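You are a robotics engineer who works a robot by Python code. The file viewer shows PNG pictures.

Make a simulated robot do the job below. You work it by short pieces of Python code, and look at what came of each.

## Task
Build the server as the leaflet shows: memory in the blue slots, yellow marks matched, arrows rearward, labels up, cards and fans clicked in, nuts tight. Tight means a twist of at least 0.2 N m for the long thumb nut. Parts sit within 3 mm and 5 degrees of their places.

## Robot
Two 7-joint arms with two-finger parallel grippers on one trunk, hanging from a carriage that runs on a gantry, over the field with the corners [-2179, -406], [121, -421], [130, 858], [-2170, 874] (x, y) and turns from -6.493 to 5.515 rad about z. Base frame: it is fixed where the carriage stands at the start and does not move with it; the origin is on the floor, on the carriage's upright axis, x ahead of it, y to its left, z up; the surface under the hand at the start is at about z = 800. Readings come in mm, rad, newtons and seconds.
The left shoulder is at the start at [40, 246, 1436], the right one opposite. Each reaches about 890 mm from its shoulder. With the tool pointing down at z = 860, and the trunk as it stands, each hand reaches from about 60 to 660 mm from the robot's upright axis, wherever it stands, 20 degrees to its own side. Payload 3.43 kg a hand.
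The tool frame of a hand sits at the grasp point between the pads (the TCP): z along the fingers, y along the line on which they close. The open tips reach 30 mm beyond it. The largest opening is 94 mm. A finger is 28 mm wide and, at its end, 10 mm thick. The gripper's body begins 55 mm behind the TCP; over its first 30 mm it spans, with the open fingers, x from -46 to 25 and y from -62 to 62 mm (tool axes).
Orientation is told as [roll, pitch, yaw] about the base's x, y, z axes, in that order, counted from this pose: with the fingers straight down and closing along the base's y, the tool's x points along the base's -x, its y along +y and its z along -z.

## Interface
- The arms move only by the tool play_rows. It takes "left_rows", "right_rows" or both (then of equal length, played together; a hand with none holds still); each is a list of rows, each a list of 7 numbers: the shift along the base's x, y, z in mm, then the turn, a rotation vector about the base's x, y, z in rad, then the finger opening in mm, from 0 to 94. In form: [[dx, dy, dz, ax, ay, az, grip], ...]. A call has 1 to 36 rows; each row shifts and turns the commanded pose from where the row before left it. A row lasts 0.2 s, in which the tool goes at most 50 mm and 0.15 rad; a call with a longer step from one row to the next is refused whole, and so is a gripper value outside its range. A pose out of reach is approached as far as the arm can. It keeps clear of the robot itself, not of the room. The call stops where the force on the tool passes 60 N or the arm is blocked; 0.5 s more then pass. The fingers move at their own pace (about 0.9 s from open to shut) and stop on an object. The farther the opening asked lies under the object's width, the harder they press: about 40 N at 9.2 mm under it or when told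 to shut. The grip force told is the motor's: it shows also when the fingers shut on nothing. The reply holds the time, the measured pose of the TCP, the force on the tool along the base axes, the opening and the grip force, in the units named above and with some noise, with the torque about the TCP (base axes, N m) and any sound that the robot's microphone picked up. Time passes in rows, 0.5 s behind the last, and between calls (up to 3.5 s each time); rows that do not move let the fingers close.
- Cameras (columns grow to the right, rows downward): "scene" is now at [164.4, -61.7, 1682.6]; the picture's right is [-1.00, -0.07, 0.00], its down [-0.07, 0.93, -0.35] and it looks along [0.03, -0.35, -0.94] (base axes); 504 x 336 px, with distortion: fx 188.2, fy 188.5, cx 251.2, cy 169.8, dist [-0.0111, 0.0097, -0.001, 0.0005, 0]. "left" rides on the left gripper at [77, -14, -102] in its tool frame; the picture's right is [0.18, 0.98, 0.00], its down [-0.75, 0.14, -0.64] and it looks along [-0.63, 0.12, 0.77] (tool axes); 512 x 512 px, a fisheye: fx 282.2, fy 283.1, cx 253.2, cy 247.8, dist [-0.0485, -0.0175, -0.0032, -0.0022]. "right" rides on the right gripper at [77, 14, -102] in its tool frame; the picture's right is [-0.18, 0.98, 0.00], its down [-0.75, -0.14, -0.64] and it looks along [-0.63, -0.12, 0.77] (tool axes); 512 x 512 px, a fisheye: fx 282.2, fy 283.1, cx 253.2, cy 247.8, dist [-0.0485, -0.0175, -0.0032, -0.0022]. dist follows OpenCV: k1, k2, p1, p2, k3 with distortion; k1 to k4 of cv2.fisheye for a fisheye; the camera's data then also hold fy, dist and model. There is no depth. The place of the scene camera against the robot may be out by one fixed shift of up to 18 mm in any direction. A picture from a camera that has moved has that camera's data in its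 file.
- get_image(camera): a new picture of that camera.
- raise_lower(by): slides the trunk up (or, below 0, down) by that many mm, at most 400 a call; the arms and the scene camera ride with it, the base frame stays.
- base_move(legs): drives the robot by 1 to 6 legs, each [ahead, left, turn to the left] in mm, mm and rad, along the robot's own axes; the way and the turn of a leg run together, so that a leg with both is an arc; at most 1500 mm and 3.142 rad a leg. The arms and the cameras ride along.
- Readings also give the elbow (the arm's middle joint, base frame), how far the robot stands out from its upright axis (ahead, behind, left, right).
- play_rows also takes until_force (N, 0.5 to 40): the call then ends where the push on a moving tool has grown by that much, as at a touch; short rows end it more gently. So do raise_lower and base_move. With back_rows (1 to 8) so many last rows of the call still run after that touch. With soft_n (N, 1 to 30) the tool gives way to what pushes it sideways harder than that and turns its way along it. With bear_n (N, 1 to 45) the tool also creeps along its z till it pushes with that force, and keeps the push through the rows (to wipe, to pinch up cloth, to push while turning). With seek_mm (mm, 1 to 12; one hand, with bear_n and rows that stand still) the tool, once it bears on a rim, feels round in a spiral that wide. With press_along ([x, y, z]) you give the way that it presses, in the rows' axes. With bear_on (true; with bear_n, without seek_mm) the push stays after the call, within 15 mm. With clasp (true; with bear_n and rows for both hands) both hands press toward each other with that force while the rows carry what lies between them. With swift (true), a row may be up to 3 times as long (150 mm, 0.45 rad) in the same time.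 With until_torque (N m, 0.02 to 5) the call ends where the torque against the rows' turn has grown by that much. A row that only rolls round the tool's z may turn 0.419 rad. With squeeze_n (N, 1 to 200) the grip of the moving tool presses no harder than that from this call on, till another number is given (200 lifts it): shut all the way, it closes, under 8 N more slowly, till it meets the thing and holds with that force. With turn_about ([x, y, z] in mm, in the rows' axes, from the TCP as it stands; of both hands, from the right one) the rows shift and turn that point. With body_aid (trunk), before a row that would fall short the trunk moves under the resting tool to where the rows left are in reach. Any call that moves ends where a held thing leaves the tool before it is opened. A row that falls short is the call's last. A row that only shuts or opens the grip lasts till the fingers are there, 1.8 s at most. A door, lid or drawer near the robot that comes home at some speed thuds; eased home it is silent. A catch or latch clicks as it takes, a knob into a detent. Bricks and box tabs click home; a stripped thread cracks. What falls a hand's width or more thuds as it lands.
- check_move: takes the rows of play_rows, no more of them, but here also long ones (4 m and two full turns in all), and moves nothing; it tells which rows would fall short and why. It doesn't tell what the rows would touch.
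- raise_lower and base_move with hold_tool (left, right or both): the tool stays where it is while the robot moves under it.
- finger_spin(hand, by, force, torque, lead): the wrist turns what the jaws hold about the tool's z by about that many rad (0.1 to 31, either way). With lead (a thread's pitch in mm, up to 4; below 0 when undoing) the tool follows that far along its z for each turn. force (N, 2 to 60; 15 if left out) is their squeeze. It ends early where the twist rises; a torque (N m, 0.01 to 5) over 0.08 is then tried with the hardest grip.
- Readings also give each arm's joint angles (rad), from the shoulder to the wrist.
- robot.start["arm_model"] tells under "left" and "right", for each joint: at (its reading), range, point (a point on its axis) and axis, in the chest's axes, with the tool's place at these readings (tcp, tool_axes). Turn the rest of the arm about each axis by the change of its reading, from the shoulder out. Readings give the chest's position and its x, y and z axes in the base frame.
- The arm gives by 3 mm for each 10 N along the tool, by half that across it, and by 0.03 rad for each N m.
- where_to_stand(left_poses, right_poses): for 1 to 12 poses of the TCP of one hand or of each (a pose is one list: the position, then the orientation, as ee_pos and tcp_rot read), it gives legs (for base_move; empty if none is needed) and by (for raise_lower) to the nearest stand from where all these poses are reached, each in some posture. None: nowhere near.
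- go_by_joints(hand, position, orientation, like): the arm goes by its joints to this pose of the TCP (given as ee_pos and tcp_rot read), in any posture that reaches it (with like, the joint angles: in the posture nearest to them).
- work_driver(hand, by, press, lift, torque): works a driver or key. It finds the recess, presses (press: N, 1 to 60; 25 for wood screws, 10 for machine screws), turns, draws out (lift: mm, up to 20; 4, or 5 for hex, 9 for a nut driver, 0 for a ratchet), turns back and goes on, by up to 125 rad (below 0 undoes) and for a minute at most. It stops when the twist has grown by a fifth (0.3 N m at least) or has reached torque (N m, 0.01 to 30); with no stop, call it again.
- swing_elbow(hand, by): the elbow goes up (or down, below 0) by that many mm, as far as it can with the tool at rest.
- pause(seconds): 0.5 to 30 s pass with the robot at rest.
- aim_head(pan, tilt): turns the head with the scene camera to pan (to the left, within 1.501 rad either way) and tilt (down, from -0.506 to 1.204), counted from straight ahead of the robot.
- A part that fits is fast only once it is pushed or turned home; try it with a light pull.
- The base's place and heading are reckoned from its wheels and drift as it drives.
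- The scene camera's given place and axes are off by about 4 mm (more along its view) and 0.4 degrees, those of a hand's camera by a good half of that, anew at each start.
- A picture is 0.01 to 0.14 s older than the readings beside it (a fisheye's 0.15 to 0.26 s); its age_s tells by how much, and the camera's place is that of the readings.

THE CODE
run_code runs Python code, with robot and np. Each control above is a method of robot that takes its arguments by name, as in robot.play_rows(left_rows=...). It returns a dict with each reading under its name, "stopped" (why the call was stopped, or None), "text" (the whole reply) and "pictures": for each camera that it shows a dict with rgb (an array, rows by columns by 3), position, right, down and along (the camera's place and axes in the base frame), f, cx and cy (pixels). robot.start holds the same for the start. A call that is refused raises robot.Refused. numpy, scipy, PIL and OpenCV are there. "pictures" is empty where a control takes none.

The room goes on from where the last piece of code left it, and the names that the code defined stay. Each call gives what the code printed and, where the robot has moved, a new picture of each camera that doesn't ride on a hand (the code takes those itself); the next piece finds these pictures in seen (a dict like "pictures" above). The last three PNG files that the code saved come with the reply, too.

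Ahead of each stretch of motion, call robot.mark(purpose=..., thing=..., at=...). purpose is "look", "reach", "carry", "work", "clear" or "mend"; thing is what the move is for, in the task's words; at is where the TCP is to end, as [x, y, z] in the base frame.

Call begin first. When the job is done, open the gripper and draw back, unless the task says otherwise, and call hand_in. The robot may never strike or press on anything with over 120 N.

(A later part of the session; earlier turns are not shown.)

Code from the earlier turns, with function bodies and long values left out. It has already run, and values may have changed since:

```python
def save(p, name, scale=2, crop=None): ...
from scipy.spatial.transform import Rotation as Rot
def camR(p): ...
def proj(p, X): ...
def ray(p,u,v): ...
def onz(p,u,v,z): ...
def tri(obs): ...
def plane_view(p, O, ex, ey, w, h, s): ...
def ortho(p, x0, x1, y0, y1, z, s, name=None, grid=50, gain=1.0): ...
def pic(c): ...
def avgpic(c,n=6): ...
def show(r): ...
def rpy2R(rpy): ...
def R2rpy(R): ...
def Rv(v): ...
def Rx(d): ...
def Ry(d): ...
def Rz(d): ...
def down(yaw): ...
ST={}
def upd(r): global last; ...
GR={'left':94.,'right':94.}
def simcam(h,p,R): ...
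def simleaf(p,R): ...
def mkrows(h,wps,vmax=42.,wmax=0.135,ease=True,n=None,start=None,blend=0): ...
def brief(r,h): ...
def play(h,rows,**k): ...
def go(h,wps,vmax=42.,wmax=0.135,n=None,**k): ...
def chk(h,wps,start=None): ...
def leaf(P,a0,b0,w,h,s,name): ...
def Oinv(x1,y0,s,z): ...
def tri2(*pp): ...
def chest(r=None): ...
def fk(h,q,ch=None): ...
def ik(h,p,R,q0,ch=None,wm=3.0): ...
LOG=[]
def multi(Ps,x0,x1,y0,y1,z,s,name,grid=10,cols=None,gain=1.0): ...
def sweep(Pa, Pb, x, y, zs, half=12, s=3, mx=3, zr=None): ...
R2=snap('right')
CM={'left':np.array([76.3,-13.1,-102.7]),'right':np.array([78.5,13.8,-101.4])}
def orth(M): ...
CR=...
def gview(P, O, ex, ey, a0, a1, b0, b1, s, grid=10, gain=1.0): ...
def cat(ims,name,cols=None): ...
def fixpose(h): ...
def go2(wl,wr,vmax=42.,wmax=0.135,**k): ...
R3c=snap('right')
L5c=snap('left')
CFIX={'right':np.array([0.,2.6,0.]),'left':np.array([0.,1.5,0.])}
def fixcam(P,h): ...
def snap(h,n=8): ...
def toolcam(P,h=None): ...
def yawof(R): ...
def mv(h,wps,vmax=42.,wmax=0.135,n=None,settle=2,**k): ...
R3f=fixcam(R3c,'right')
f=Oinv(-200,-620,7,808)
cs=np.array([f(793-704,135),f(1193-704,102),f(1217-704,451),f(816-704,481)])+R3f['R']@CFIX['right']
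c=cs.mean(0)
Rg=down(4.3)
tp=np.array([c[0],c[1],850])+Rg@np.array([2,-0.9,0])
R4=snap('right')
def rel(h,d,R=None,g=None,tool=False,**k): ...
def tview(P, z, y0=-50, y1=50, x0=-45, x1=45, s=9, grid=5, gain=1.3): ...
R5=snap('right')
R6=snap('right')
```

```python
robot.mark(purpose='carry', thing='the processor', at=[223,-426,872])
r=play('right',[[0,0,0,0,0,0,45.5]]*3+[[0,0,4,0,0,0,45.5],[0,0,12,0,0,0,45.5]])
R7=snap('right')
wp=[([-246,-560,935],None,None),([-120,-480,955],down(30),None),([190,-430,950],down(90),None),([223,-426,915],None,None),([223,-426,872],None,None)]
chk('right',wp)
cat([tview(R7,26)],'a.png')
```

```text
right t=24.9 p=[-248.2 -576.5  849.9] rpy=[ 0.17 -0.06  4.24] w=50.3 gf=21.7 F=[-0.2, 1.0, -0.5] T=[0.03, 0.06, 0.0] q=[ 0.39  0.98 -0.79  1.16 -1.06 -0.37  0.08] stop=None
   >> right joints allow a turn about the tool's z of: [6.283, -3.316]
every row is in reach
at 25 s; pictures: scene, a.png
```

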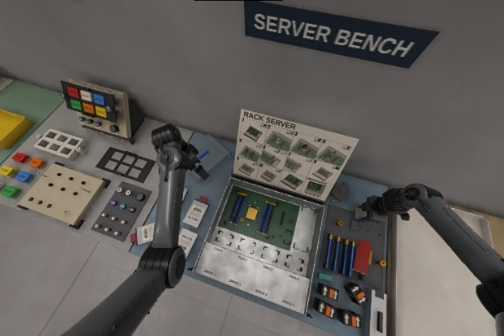

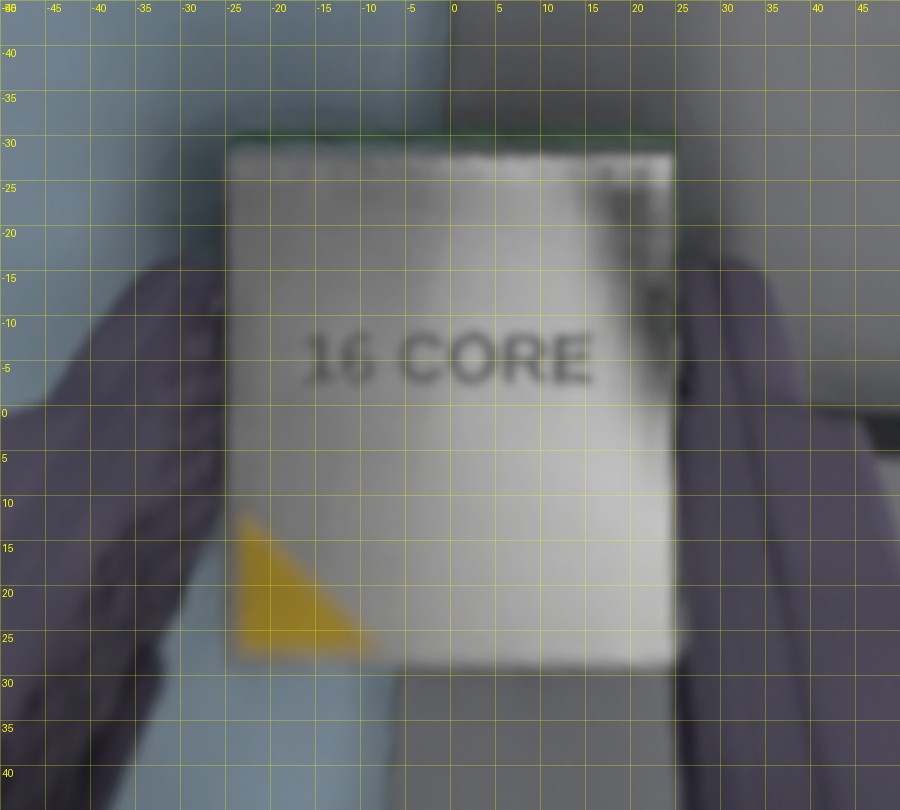

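```python
r=mv('right',wp)
R8=snap('right'); L6=snap('left'); save(R8,'r.png',2)
multi([R8,L6],160,290,-520,-340,812,5.5,'a.png',10,gain=1.3)
```

```text
right t=28.8 p=[ 220.8 -428.9  873.3] rpy=[ 0.    0.17 89.78] w=50.3 gf=22.2 F=[0.2, -0.3, -1.0] T=[0.02, 0.02, 0.02] q=[ 1.06  0.15 -1.84  1.31 -1.11 -0.4  -0.12] stop=None
   >> right joints allow a turn about the tool's z of: [6.109, -3.316]
   cam-tcp [ 219.54 -426.46  873.99] [-0.08  0.17 89.77]
at 29 s; pictures: scene, r.png, a.png
```

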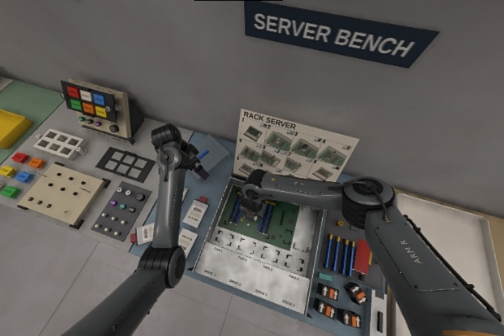

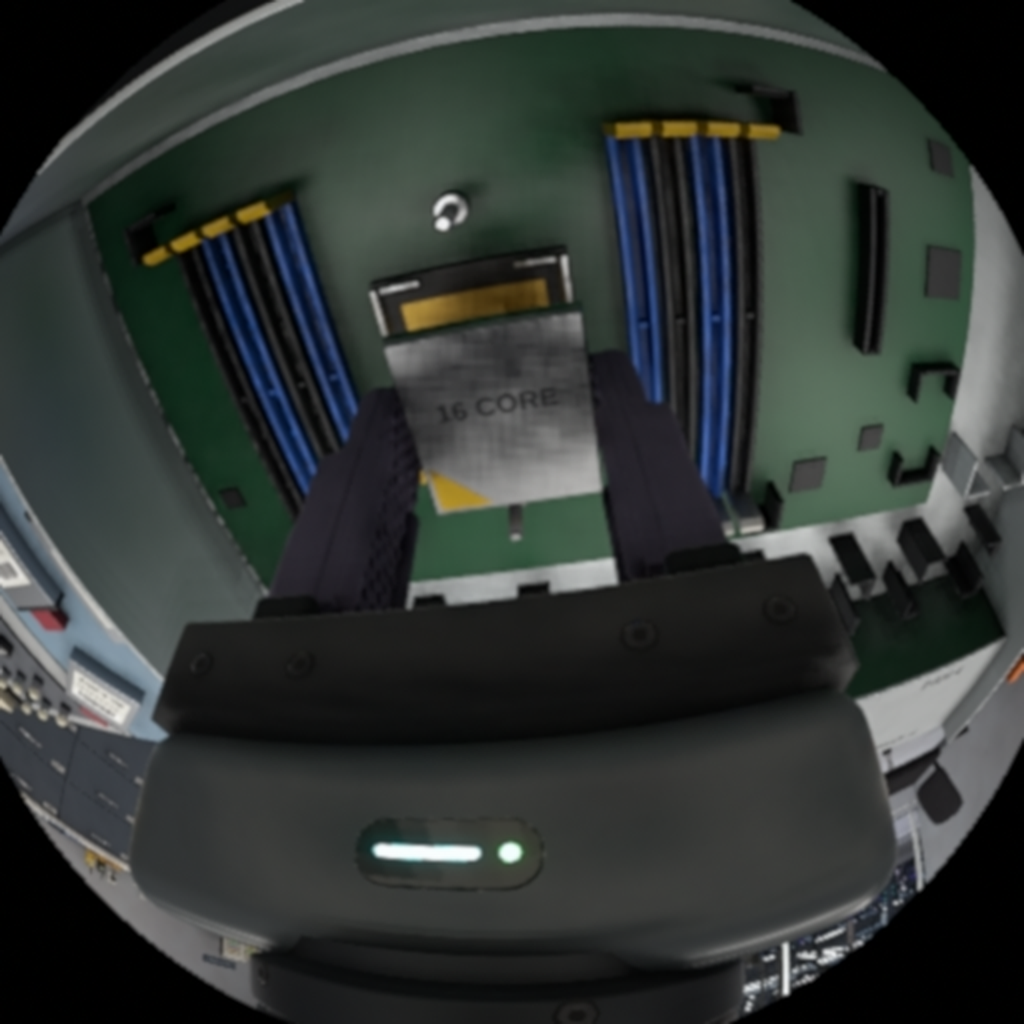

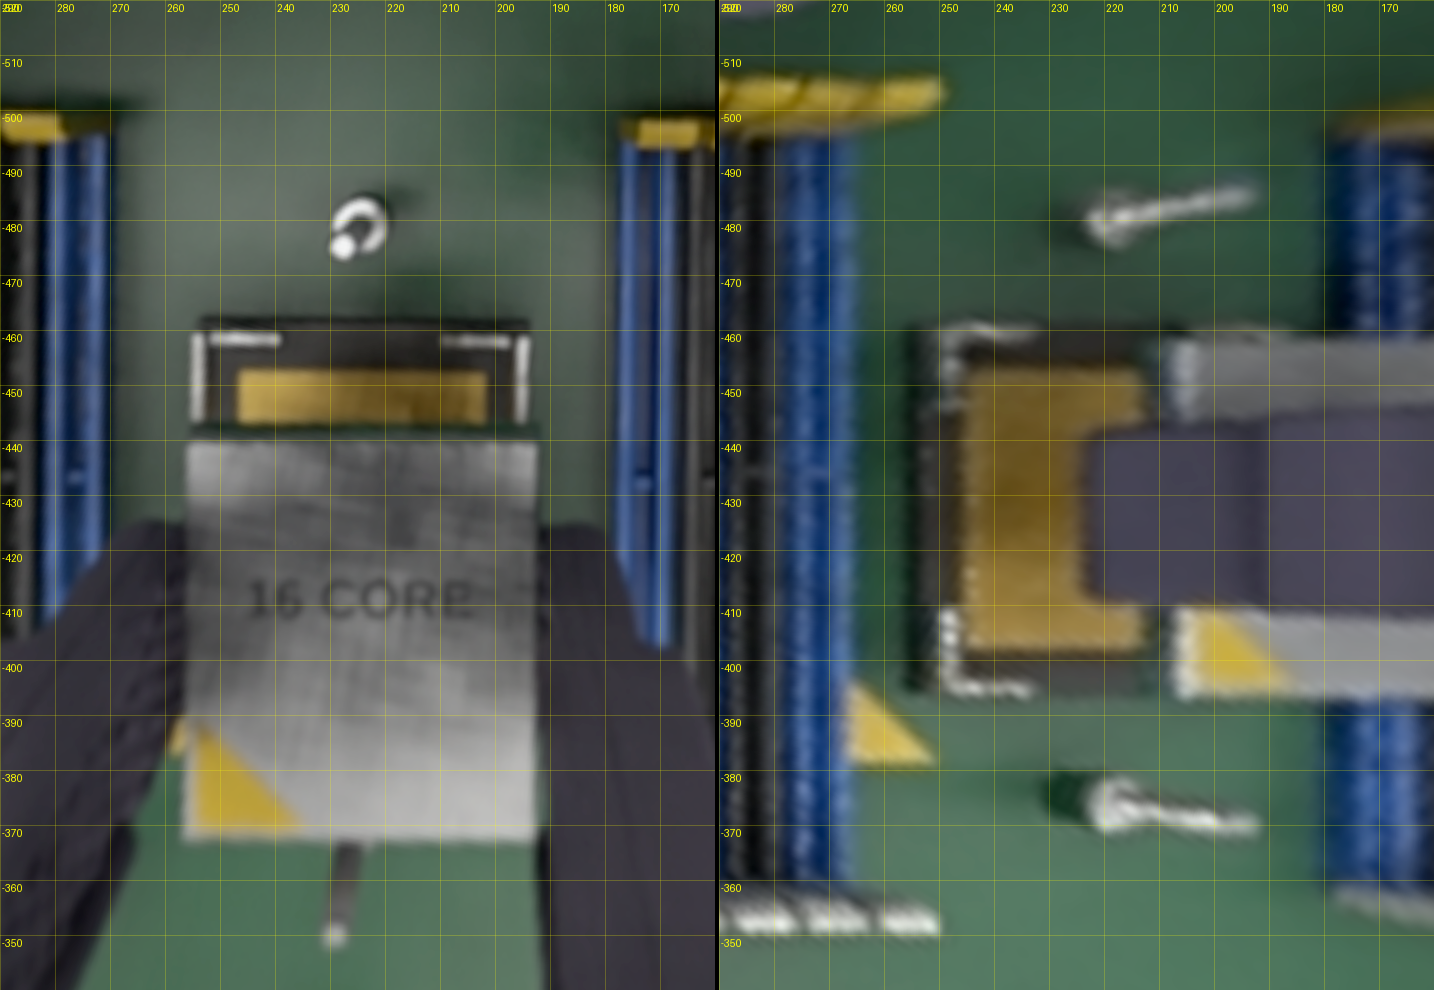

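```python
robot.mark(purpose='carry', thing='the processor', at=[223.5,-428,843])
r=rel('right',[4,-1.8,-21],vmax=8)
R9=snap('right'); L7=snap('left')
multi([R9,L7],180,270,-490,-380,817,8,'a.png',5,gain=1.3)
cat([tview(R9,26)],'b.png')
```

```text
right t=30.0 p=[ 225.3 -431.1  849.5] rpy=[ 0.    0.17 89.78] w=50.3 gf=22.5 F=[-0.5, 0.1, -0.2] T=[-0.02, 0.01, 0.0] q=[ 1.03  0.11 -1.86  1.22 -1.06 -0.39 -0.17] stop=None
   >> right joints allow a turn about the tool's z of: [5.76, -3.316]
   cam-tcp [ 224.61 -425.35  850.21] [ 0.06  0.05 89.77]
at 30 s; pictures: scene, a.png, b.png
```

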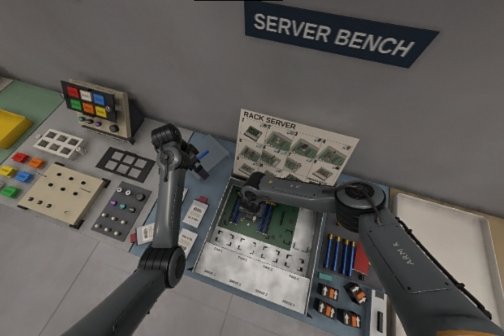

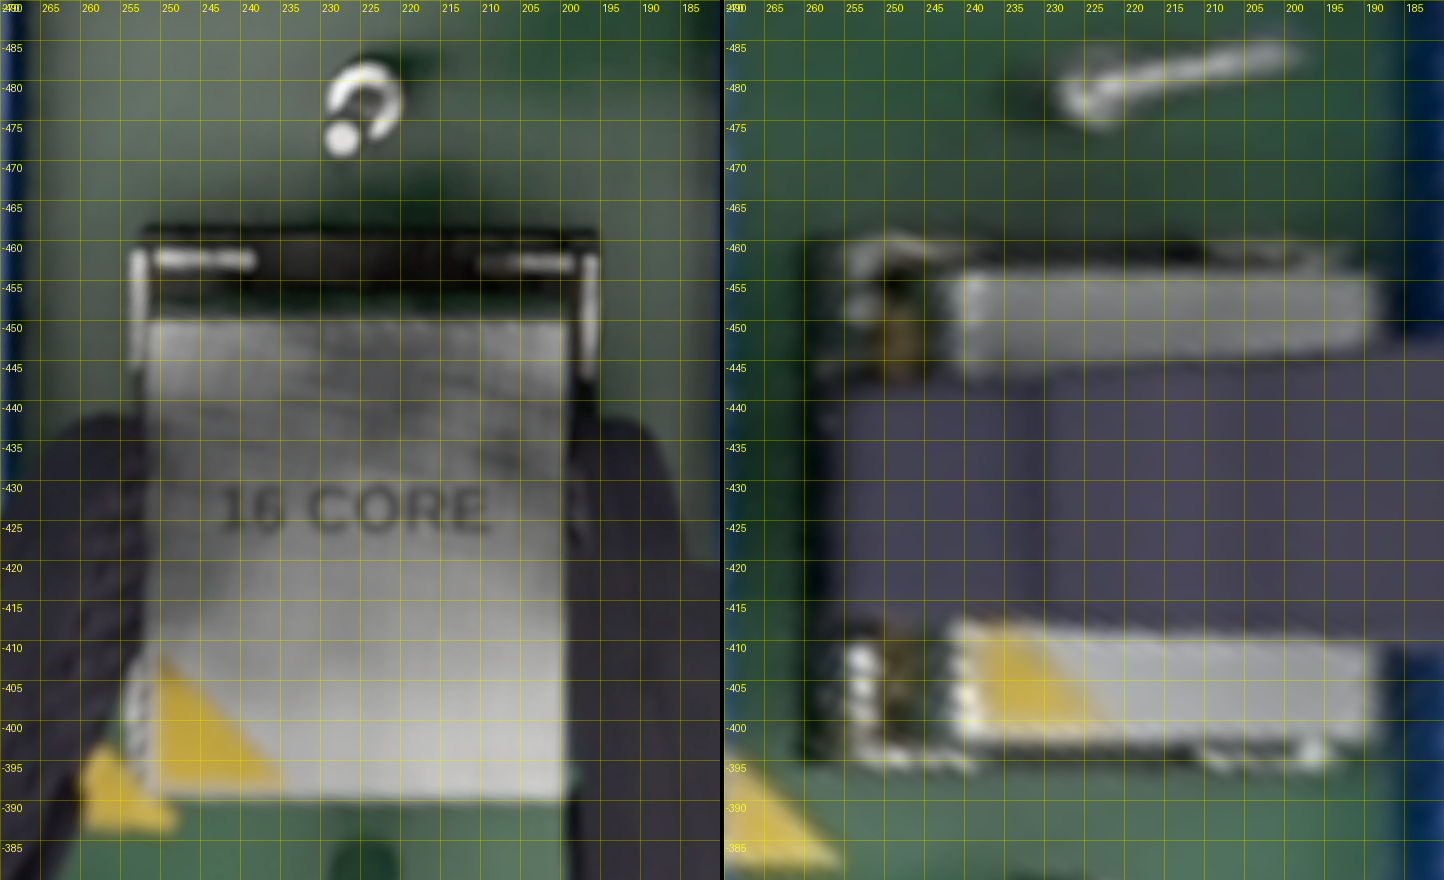

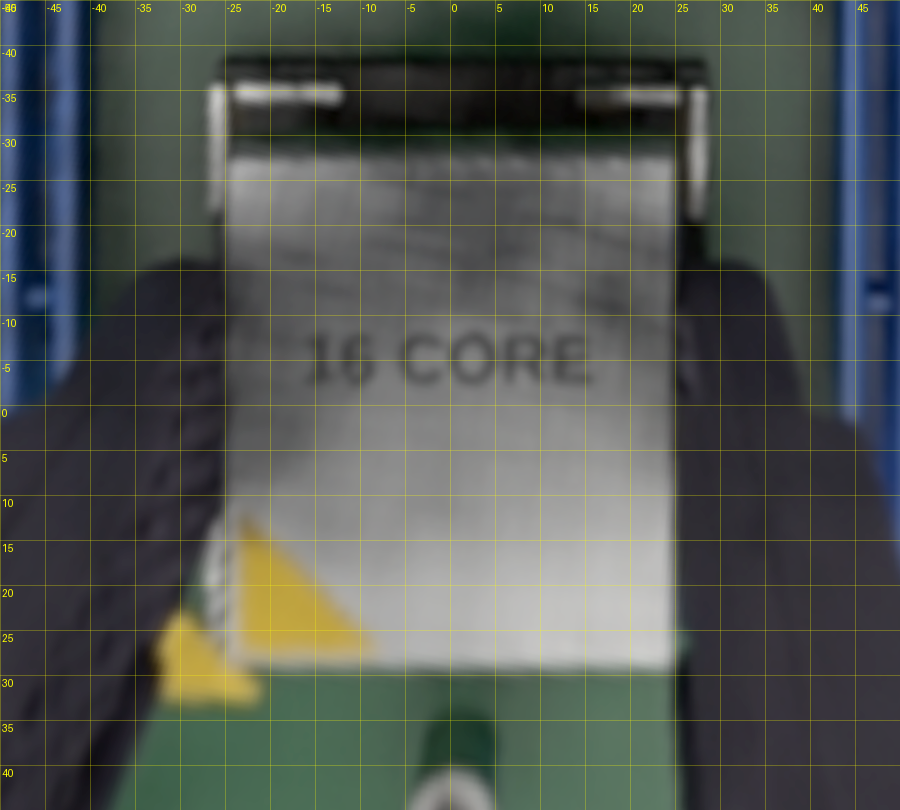

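```python
g=GR['right']
r=play('right',[[-0.3,-0.4,-2,0,0,0,g]]+[[0,0,-1.5,0,0,0,g]]*7,until_force=3)
print(fixpose('right')[0])
r=upd(robot.pause(seconds=0.5)); brief(r,'right')
R10=snap('right'); L8=snap('left')
multi([R10,L8],180,270,-490,-380,817,8,'a.png',5,gain=1.3)
```

```text
right t=31.8 p=[ 225.2 -431.1  843.3] rpy=[ 0.    0.17 89.73] w=50.3 gf=21.1 F=[0.2, 0.1, 0.5] T=[0.0, -0.03, 0.0] q=[ 1.02  0.11 -1.86  1.2  -1.04 -0.39 -0.18] stop=stopped in row 6 (right hand): the force on the tool changed by as much as was asked; the commanded pose now lies on the row's line, as far along as the tool got
   >> right joints allow a turn about the tool's z of: [5.76, -3.316] | stopped in row 6 (right hand): the force on the tool changed by as much as was asked; the commanded pose now lies on the row's line, as far along as the tool got
[ 225.058 -428.865  844.073]
right t=32.3 p=[ 225.2 -431.1  843.3] rpy=[ 0.    0.17 89.73] w=50.3 gf=21.8 F=[0.3, -0.4, -0.4] T=[0.02, -0.01, -0.02] q=[ 1.02  0.11 -1.86  1.2  -1.04 -0.39 -0.18] stop=None
at 32 s; pictures: scene, a.png
```

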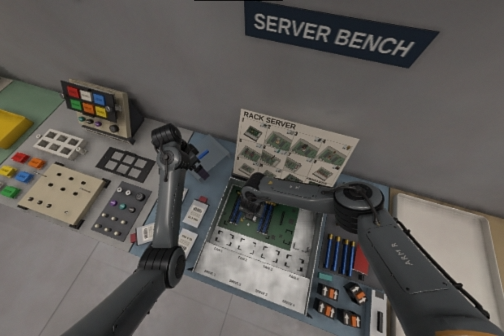

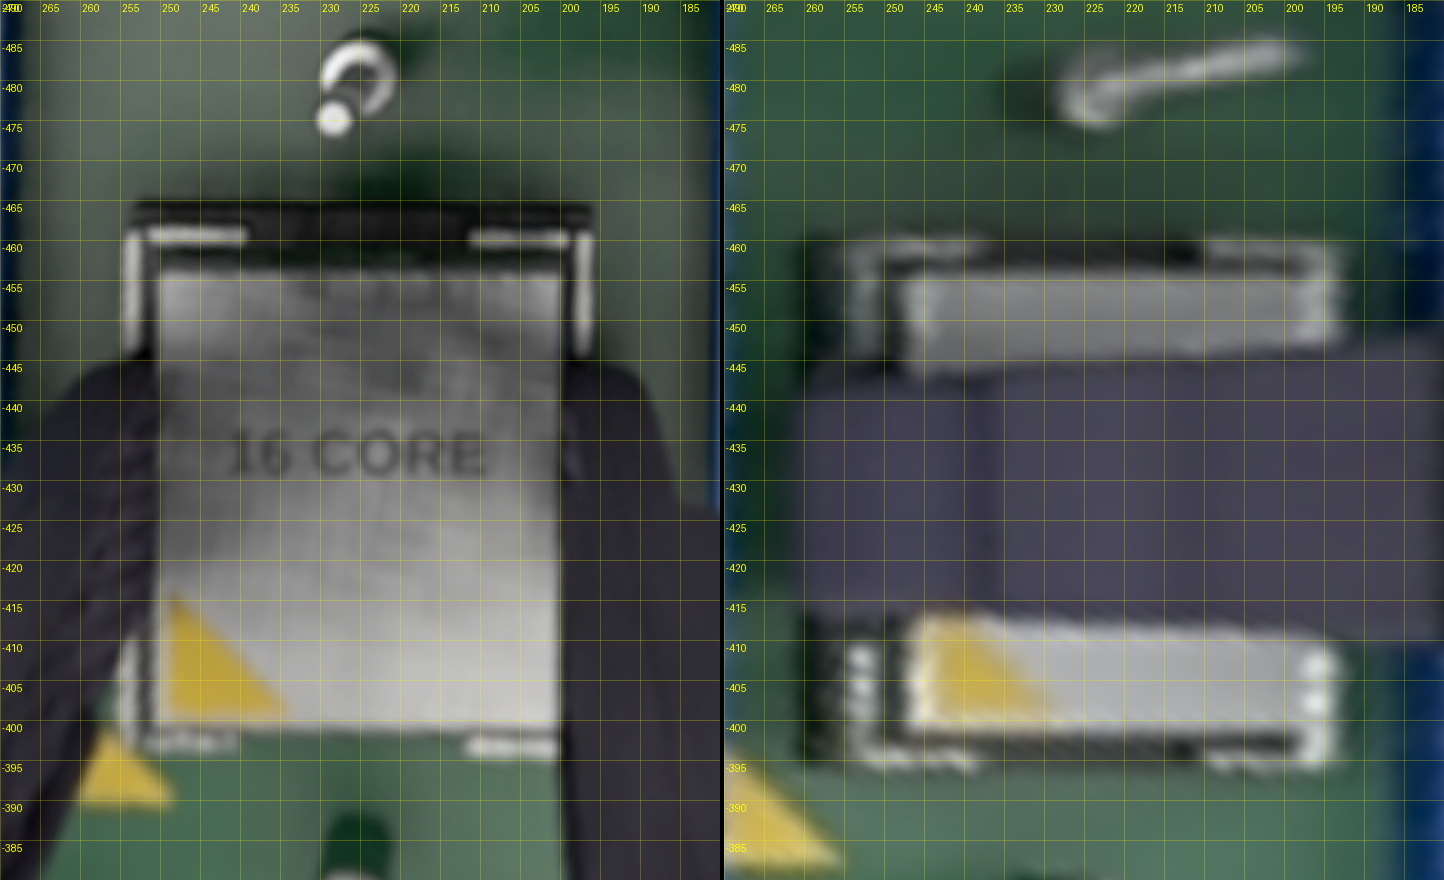

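```python
# pose estimate: commanded pose carried along, blended with the two noisy readings
EST={h:(0.5*(ST[h].get('p_read',ST[h]['p'])+ST[h]['p']),ST[h]['R']) for h in ST}
def blend(h,pred=None,wp=0.6):
    P=pic(h); Rc=orth(camR(P)@CR[h].T); pc=P['position']-Rc@CM[h]
    pr=np.array(last[h+'_ee_pos'],float); Rr=rpy2R(last[h+'_tcp_rot'])
    m=0.5*(pr+pc); Rm=orth(Rr+Rc)
    if pred is not None and np.linalg.norm(pred[0]-m)<4:
        m=wp*pred[0]+(1-wp)*m
        if np.linalg.norm(Rot.from_matrix(pred[1]@Rm.T).as_rotvec())<0.012: Rm=orth(0.4*pred[1]+0.6*Rm)
    ST[h]['p']=m; ST[h]['R']=Rm; EST[h]=(m,Rm); return m,Rm
def upd(r):
    global last
    last=r
    for h in ('left','right'):
        ST[h]['w']=r[h+'_grip_width']; ST[h]['q']=np.array(r[h+'_joint angles'])
    return r
def brief(r,h):
    s=ST[h]
    print(f"{h} t={r['clock']} est={np.round(s['p'],1)} read={r[h+'_ee_pos']} rpy={np.round(yawof(s['R']),1)} w={s['w']} gf={r[h+'_gripper_force']} F={r[h+'_wrist_force']} T={r[h+'_wrist_torque']} q={np.round(s['q'],2)}")
    known=('clock','left_','right_','trunk travel','robot x','stands out','chest ','head pan','left joints allow','right joints allow')
    ex=[l for l in r['text'].split('\n') if not l.startswith(known)]
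    if ex: print('   >>',' | '.join(ex))
def after(h,rows):
    p,R=ST[h]['p'].copy(),ST[h]['R'].copy()
    for w in rows: p=p+np.array(w[:3]); R=Rv(w[3:6])@R
    return p,R
def play(h,rows,**k):
    pred=after(h,rows)
    for i in range(0,len(rows),36):
        r=upd(robot.play_rows(**{h+'_rows':rows[i:i+36]},**k))
        if r['stopped']: break
    GR[h]=rows[-1][6]
    free=not r['stopped'] and not any(x in k for x in('bear_n','soft_n','seek_mm','turn_about'))
    blend(h,pred if free else None); brief(r,h); return r
def mv(h,wps,vmax=42.,wmax=0.135,n=None,settle=2,pre=[],**k):
    rows=mkrows(h,wps,vmax,wmax,n=n,start=after(h,pre)); rows=list(pre)+rows+[[0,0,0,0,0,0,rows[-1][6]]]*settle
    return play(h,rows,**k)
def rel(h,d,R=None,g=None,tool=False,**k):
    d=np.asarray(d,float)
    if tool: d=ST[h]['R']@d
    return mv(h,[(ST[h]['p']+d,R,g)],**k)
def hold(g,n): return [[0,0,0,0,0,0,g]]*n
def snap(h,n=8):
    # the picture, placed at the estimated pose of the hand
    P=avgpic(h,n); P['raw']=(P['position'].copy(),camR(P)); p,R=ST[h]['p'],ST[h]['R']; W=R@CR[h]
    P['position']=p+R@(CM[h]+CFIX[h]); P['right'],P['down'],P['along']=W[:,0],W[:,1],W[:,2]
    P.update(tcp=p.copy(),R=R.copy(),h=h,w=ST[h]['w'],fixed=True,read=(np.array(last[h+'_ee_pos']),rpy2R(last[h+'_tcp_rot']))); LOG.append(P); return P
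for h in ST: blend(h); print(ST[h]['p'])
robot.mark(purpose='clear', thing='the processor', at=[225,-430,900])
r=mv('right',[(ST['right']['p']+[0,0,12],None,57)],pre=hold(57,3),vmax=8,settle=0)
wp=[([225,-430,930],None,66),([150,-440,965],down(60),None),([-130,-540,960],down(-100),None),([-142,-630,915],down(-112),70)]
c=chk('right',wp)
R11=snap('right'); save(R11,'r.png',2)
```

```text
[ 480.313 -499.31  1010.177]
[ 225.116 -429.986  843.732]
right t=34.0 est=[ 224.8 -430.   856.3] read=[224.3, -432.0, 856.1] rpy=[-0.   0.1 89.7] w=57.2 gf=0.0 F=[0.2, 0.8, -0.4] T=[-0.03, 0.03, 0.04] q=[ 1.04  0.12 -1.85  1.24 -1.07 -0.4  -0.16]
every row is in reach
at 34 s; pictures: scene, r.png
```

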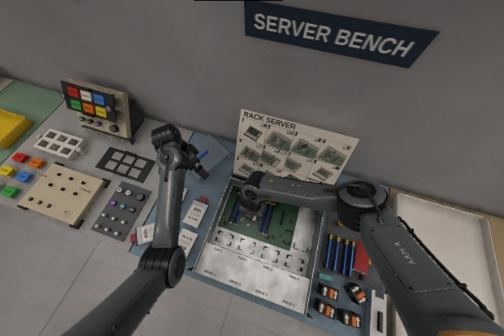

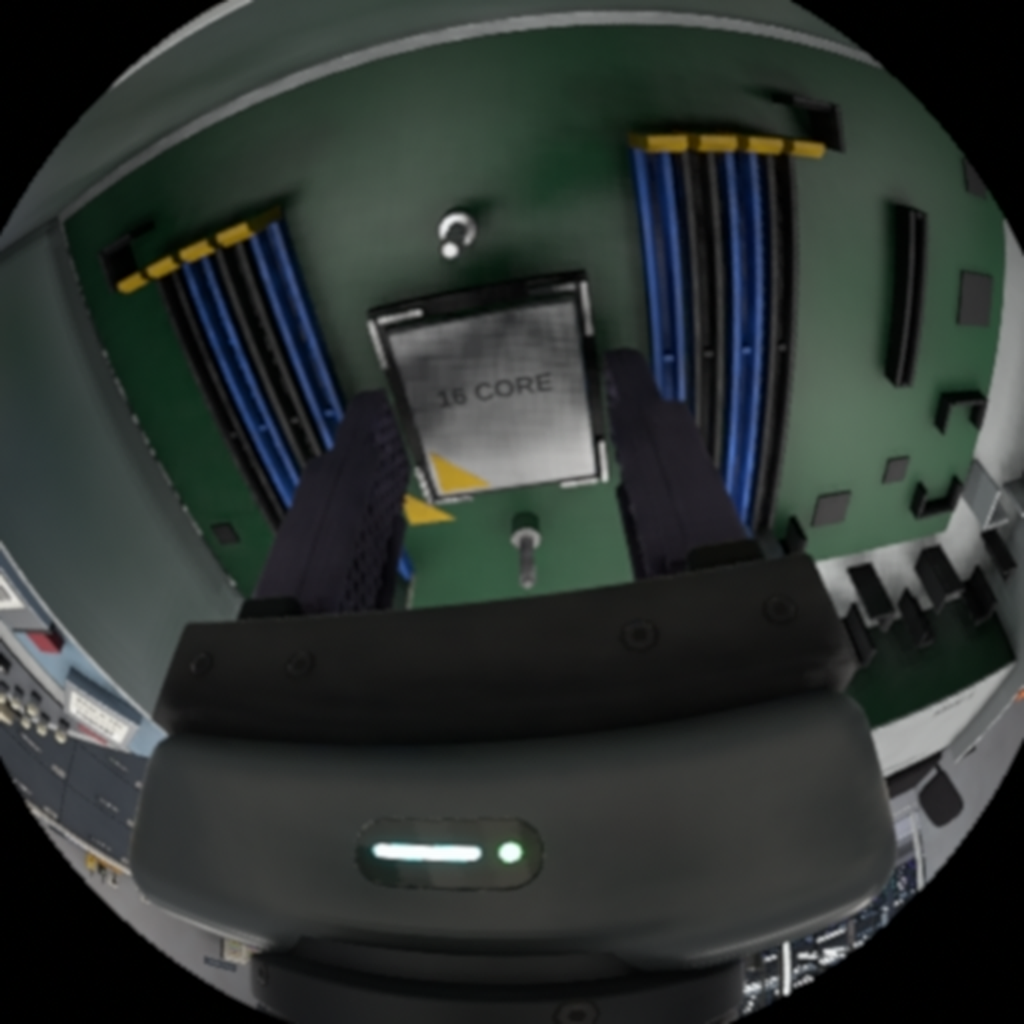

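```python
robot.mark(purpose='reach', thing='the heat sink', at=[-142,-630,915])
r=mv('right',wp,wmax=0.142)
R12=snap('right'); save(R12,'r.png',2)
multi([R12,R2],-210,-40,-730,-560,805,4.5,'a.png',10,gain=1.5)
```

```text
right t=40.3 est=[-142.  -630.3  915. ] read=[-141.3, -630.6, 914.2] rpy=[  -0.1    0.1 -112. ] w=70.1 gf=0.1 F=[0.2, -0.6, -0.2] T=[-0.01, 0.02, -0.02] q=[ 0.98  0.92 -1.45  1.24 -1.12 -0.21  2.52]
at 40 s; pictures: scene, r.png, a.png
```

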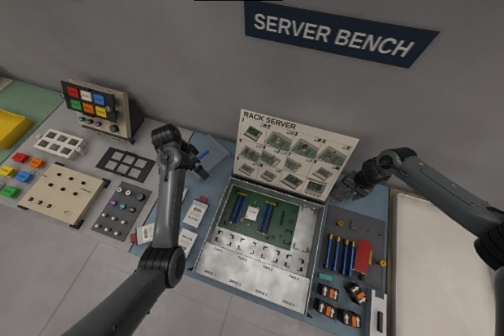

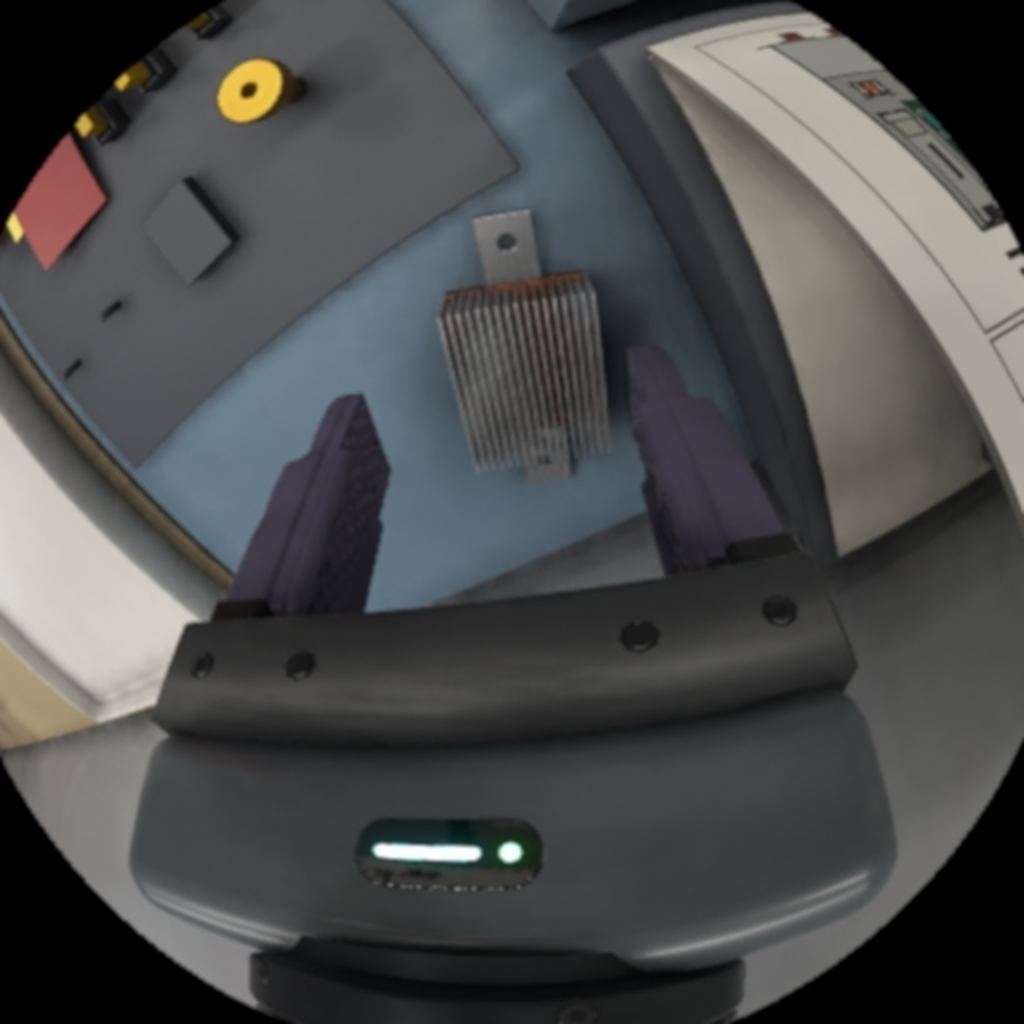

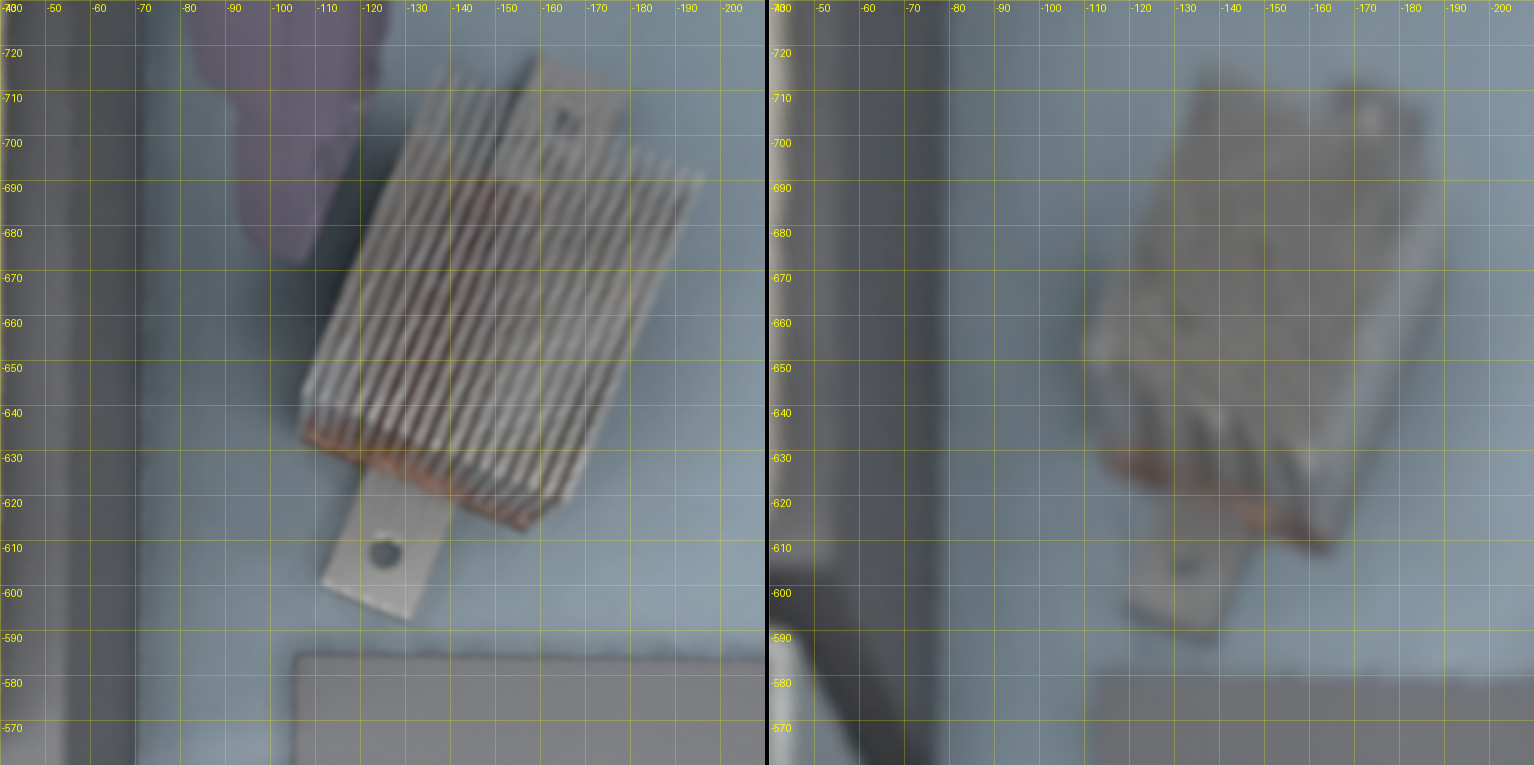

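```python
robot.mark(purpose='reach', thing='the heat sink', at=[-145.6,-655,845])
r=mv('right',[([-145.6,-655,878],down(-112.4),68),([-145.6,-655,845],None,68)],vmax=14)
R13=snap('right'); save(R13,'r.png',2)
cat([tview(R13,41,-45,45,-75,75,6),tview(R13,9,-45,45,-75,75,6)],'a.png')
```

```text
right t=42.2 est=[-146.1 -655.3  844.7] read=[-146.3, -655.3, 844.0] rpy=[   0.1    0.  -112.5] w=68.1 gf=0.1 F=[-0.5, 0.0, 0.1] T=[0.04, 0.02, 0.02] q=[ 0.92  0.72 -1.48  0.84 -0.99 -0.12  2.34]
at 42 s; pictures: scene, r.png, a.png
```

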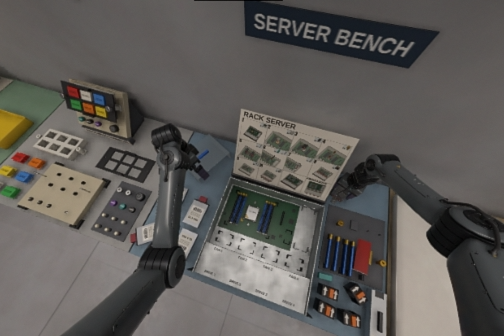

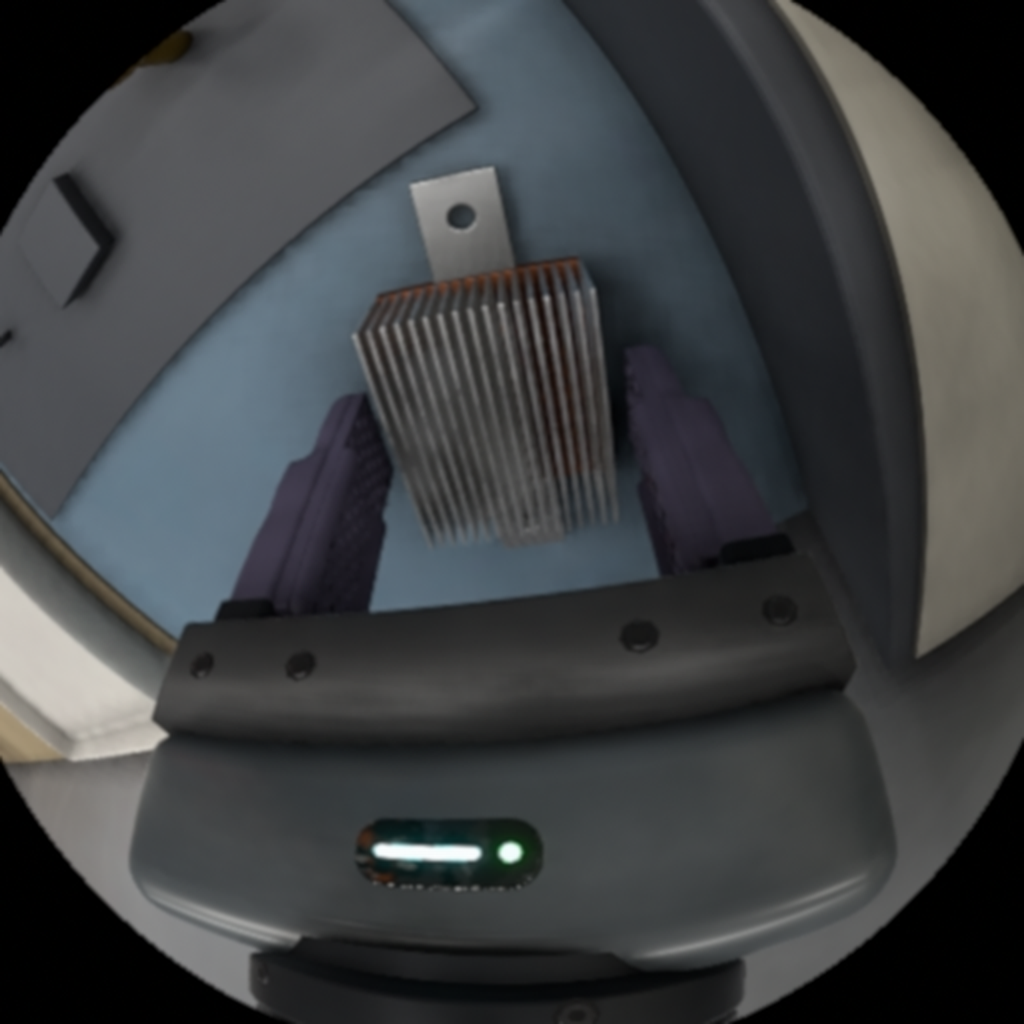

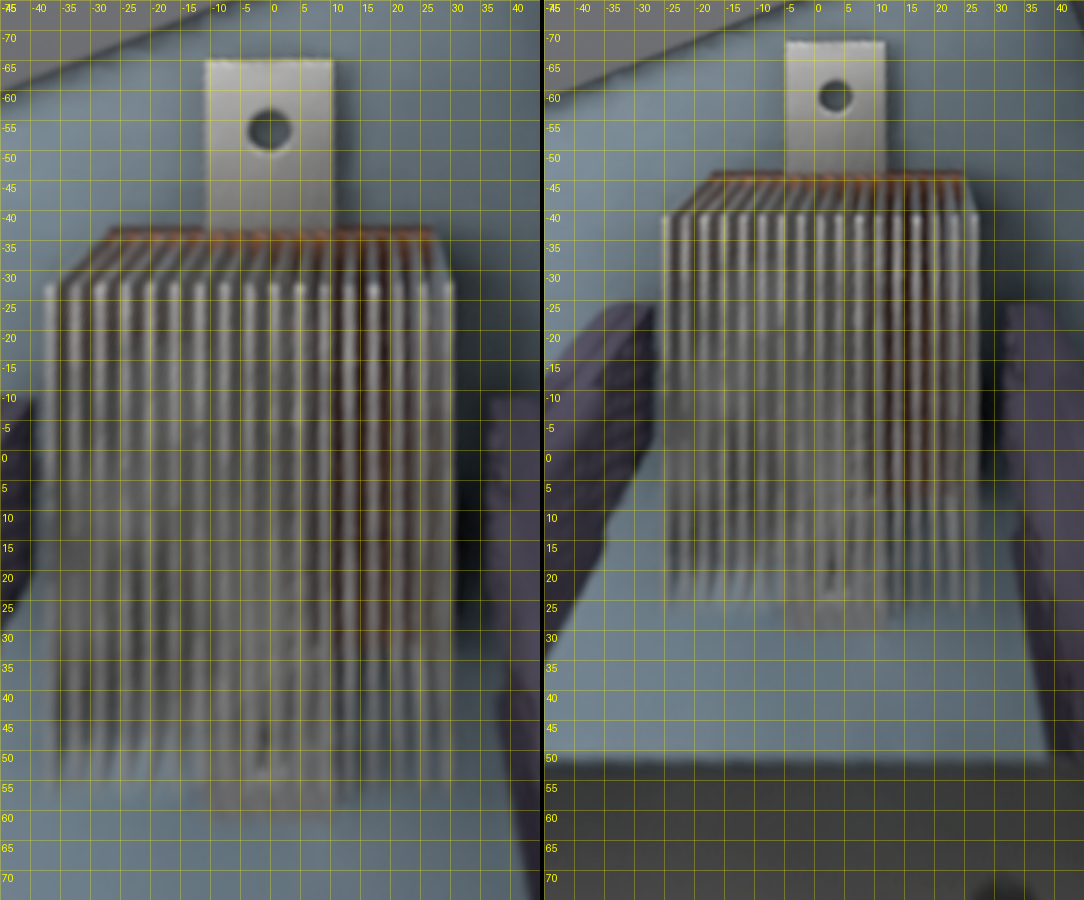

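```python
r=play('right',hold(46,4))
wp=[(ST['right']['p']+[0,0,25],None,None),([-142,-600,935],None,None),([-110,-510,965],down(-100),None),([190,-430,965],down(-90),None),([224,-429,935],None,None),([224,-429,897],None,None)]
c=chk('right',wp)
R14=snap('right'); cat([tview(R14,43,-45,45,-75,75,6)],'a.png')
```

```text
right t=43.6 est=[-146.3 -655.6  844.6] read=[-146.3, -655.4, 844.1] rpy=[   0.1    0.1 -112.5] w=55.6 gf=37.1 F=[0.6, -0.6, 2.8] T=[0.24, -0.11, 0.02] q=[ 0.92  0.72 -1.48  0.84 -0.99 -0.12  2.34]
right hand would fall short: row 11, 12, 13 (row 11: joint 5, 7 at its end (1 is at the shoulder); short by 21.0 mm and 0.017 rad; another posture of the arm reaches the last pose; with body_aid the robot looks for a place from which the rows are in reach)
at 44 s; pictures: scene, a.png
```

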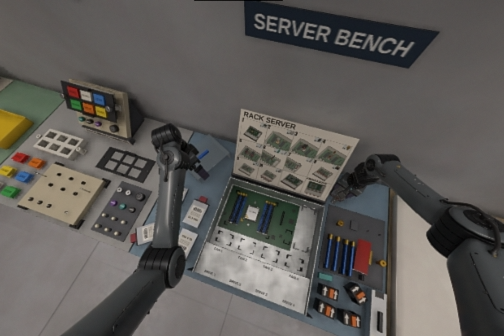

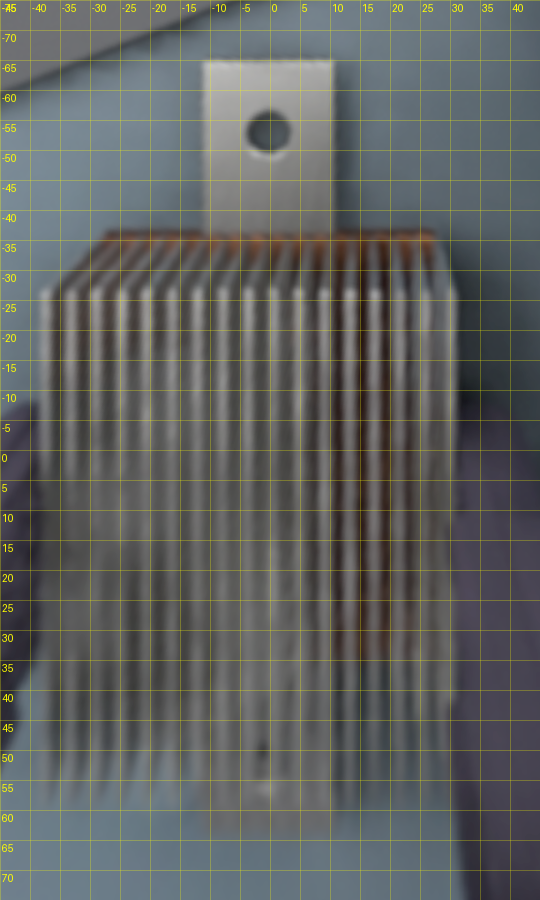

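```python
p0=ST['right']['p']
V={'a':[(p0+[0,0,25],None,None),([-142,-600,935],None,None),([-110,-530,960],down(-90),None),([60,-490,960],down(-70),None),([200,-445,955],down(-80),None),([224,-429,925],down(-90),None),([224,-429,897],None,None),([224,-429,860],None,None)],
'b':[(p0+[0,0,25],None,None),([-142,-600,935],None,None),([-110,-520,960],down(-80),None),([50,-470,960],down(0),None),([200,-435,955],down(85),None),([224,-429,925],down(90),None),([224,-429,897],None,None)],
'c':[(p0+[0,0,25],None,None),([-142,-600,935],None,None),([-110,-535,950],down(-95),None),([120,-495,950],down(-85),None),([215,-445,935],down(-90),None),([224,-429,897],None,None)]}
for k in V: print(k,len(mkrows('right',V[k]))); chk('right',V[k])
```

```text
a 18
every row is in reach
b 31
every row is in reach
c 16
every row is in reach
at 44 s; pictures: scene
```

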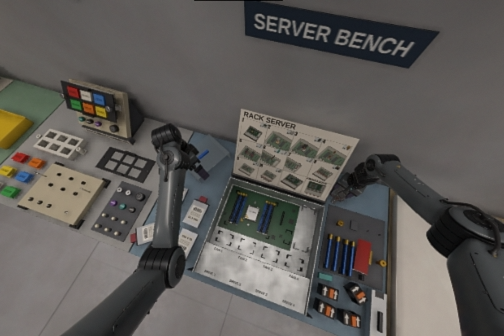

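```python
wp=[(p0+[0,0,25],None,None),([-142,-600,935],None,None),([-115,-505,962],down(-85),None),([60,-470,962],down(-62),None),([200,-440,955],down(-78),None),([224,-429,925],down(-90),None),([224,-429,897],None,None)]
c=chk('right',wp)
if 'every row' in c['text']:
    robot.mark(purpose='carry', thing='the heat sink', at=[224,-429,897])
    r=mv('right',wp)
    R15=snap('right'); L9=snap('left'); save(R15,'r.png',2)
    multi([R15,L9],150,280,-520,-340,838,5.5,'a.png',10,gain=1.3)
```

```text
every row is in reach
right t=47.8 est=[ 224.1 -429.2  897.2] read=[223.8, -428.8, 896.8] rpy=[  0.1  -0.1 -89.9] w=55.6 gf=37.7 F=[0.2, -0.2, -2.4] T=[0.03, 0.0, 0.01] q=[ 0.94  0.19 -1.56  1.34 -1.28 -0.57  2.94]
at 48 s; pictures: scene, r.png, a.png
```

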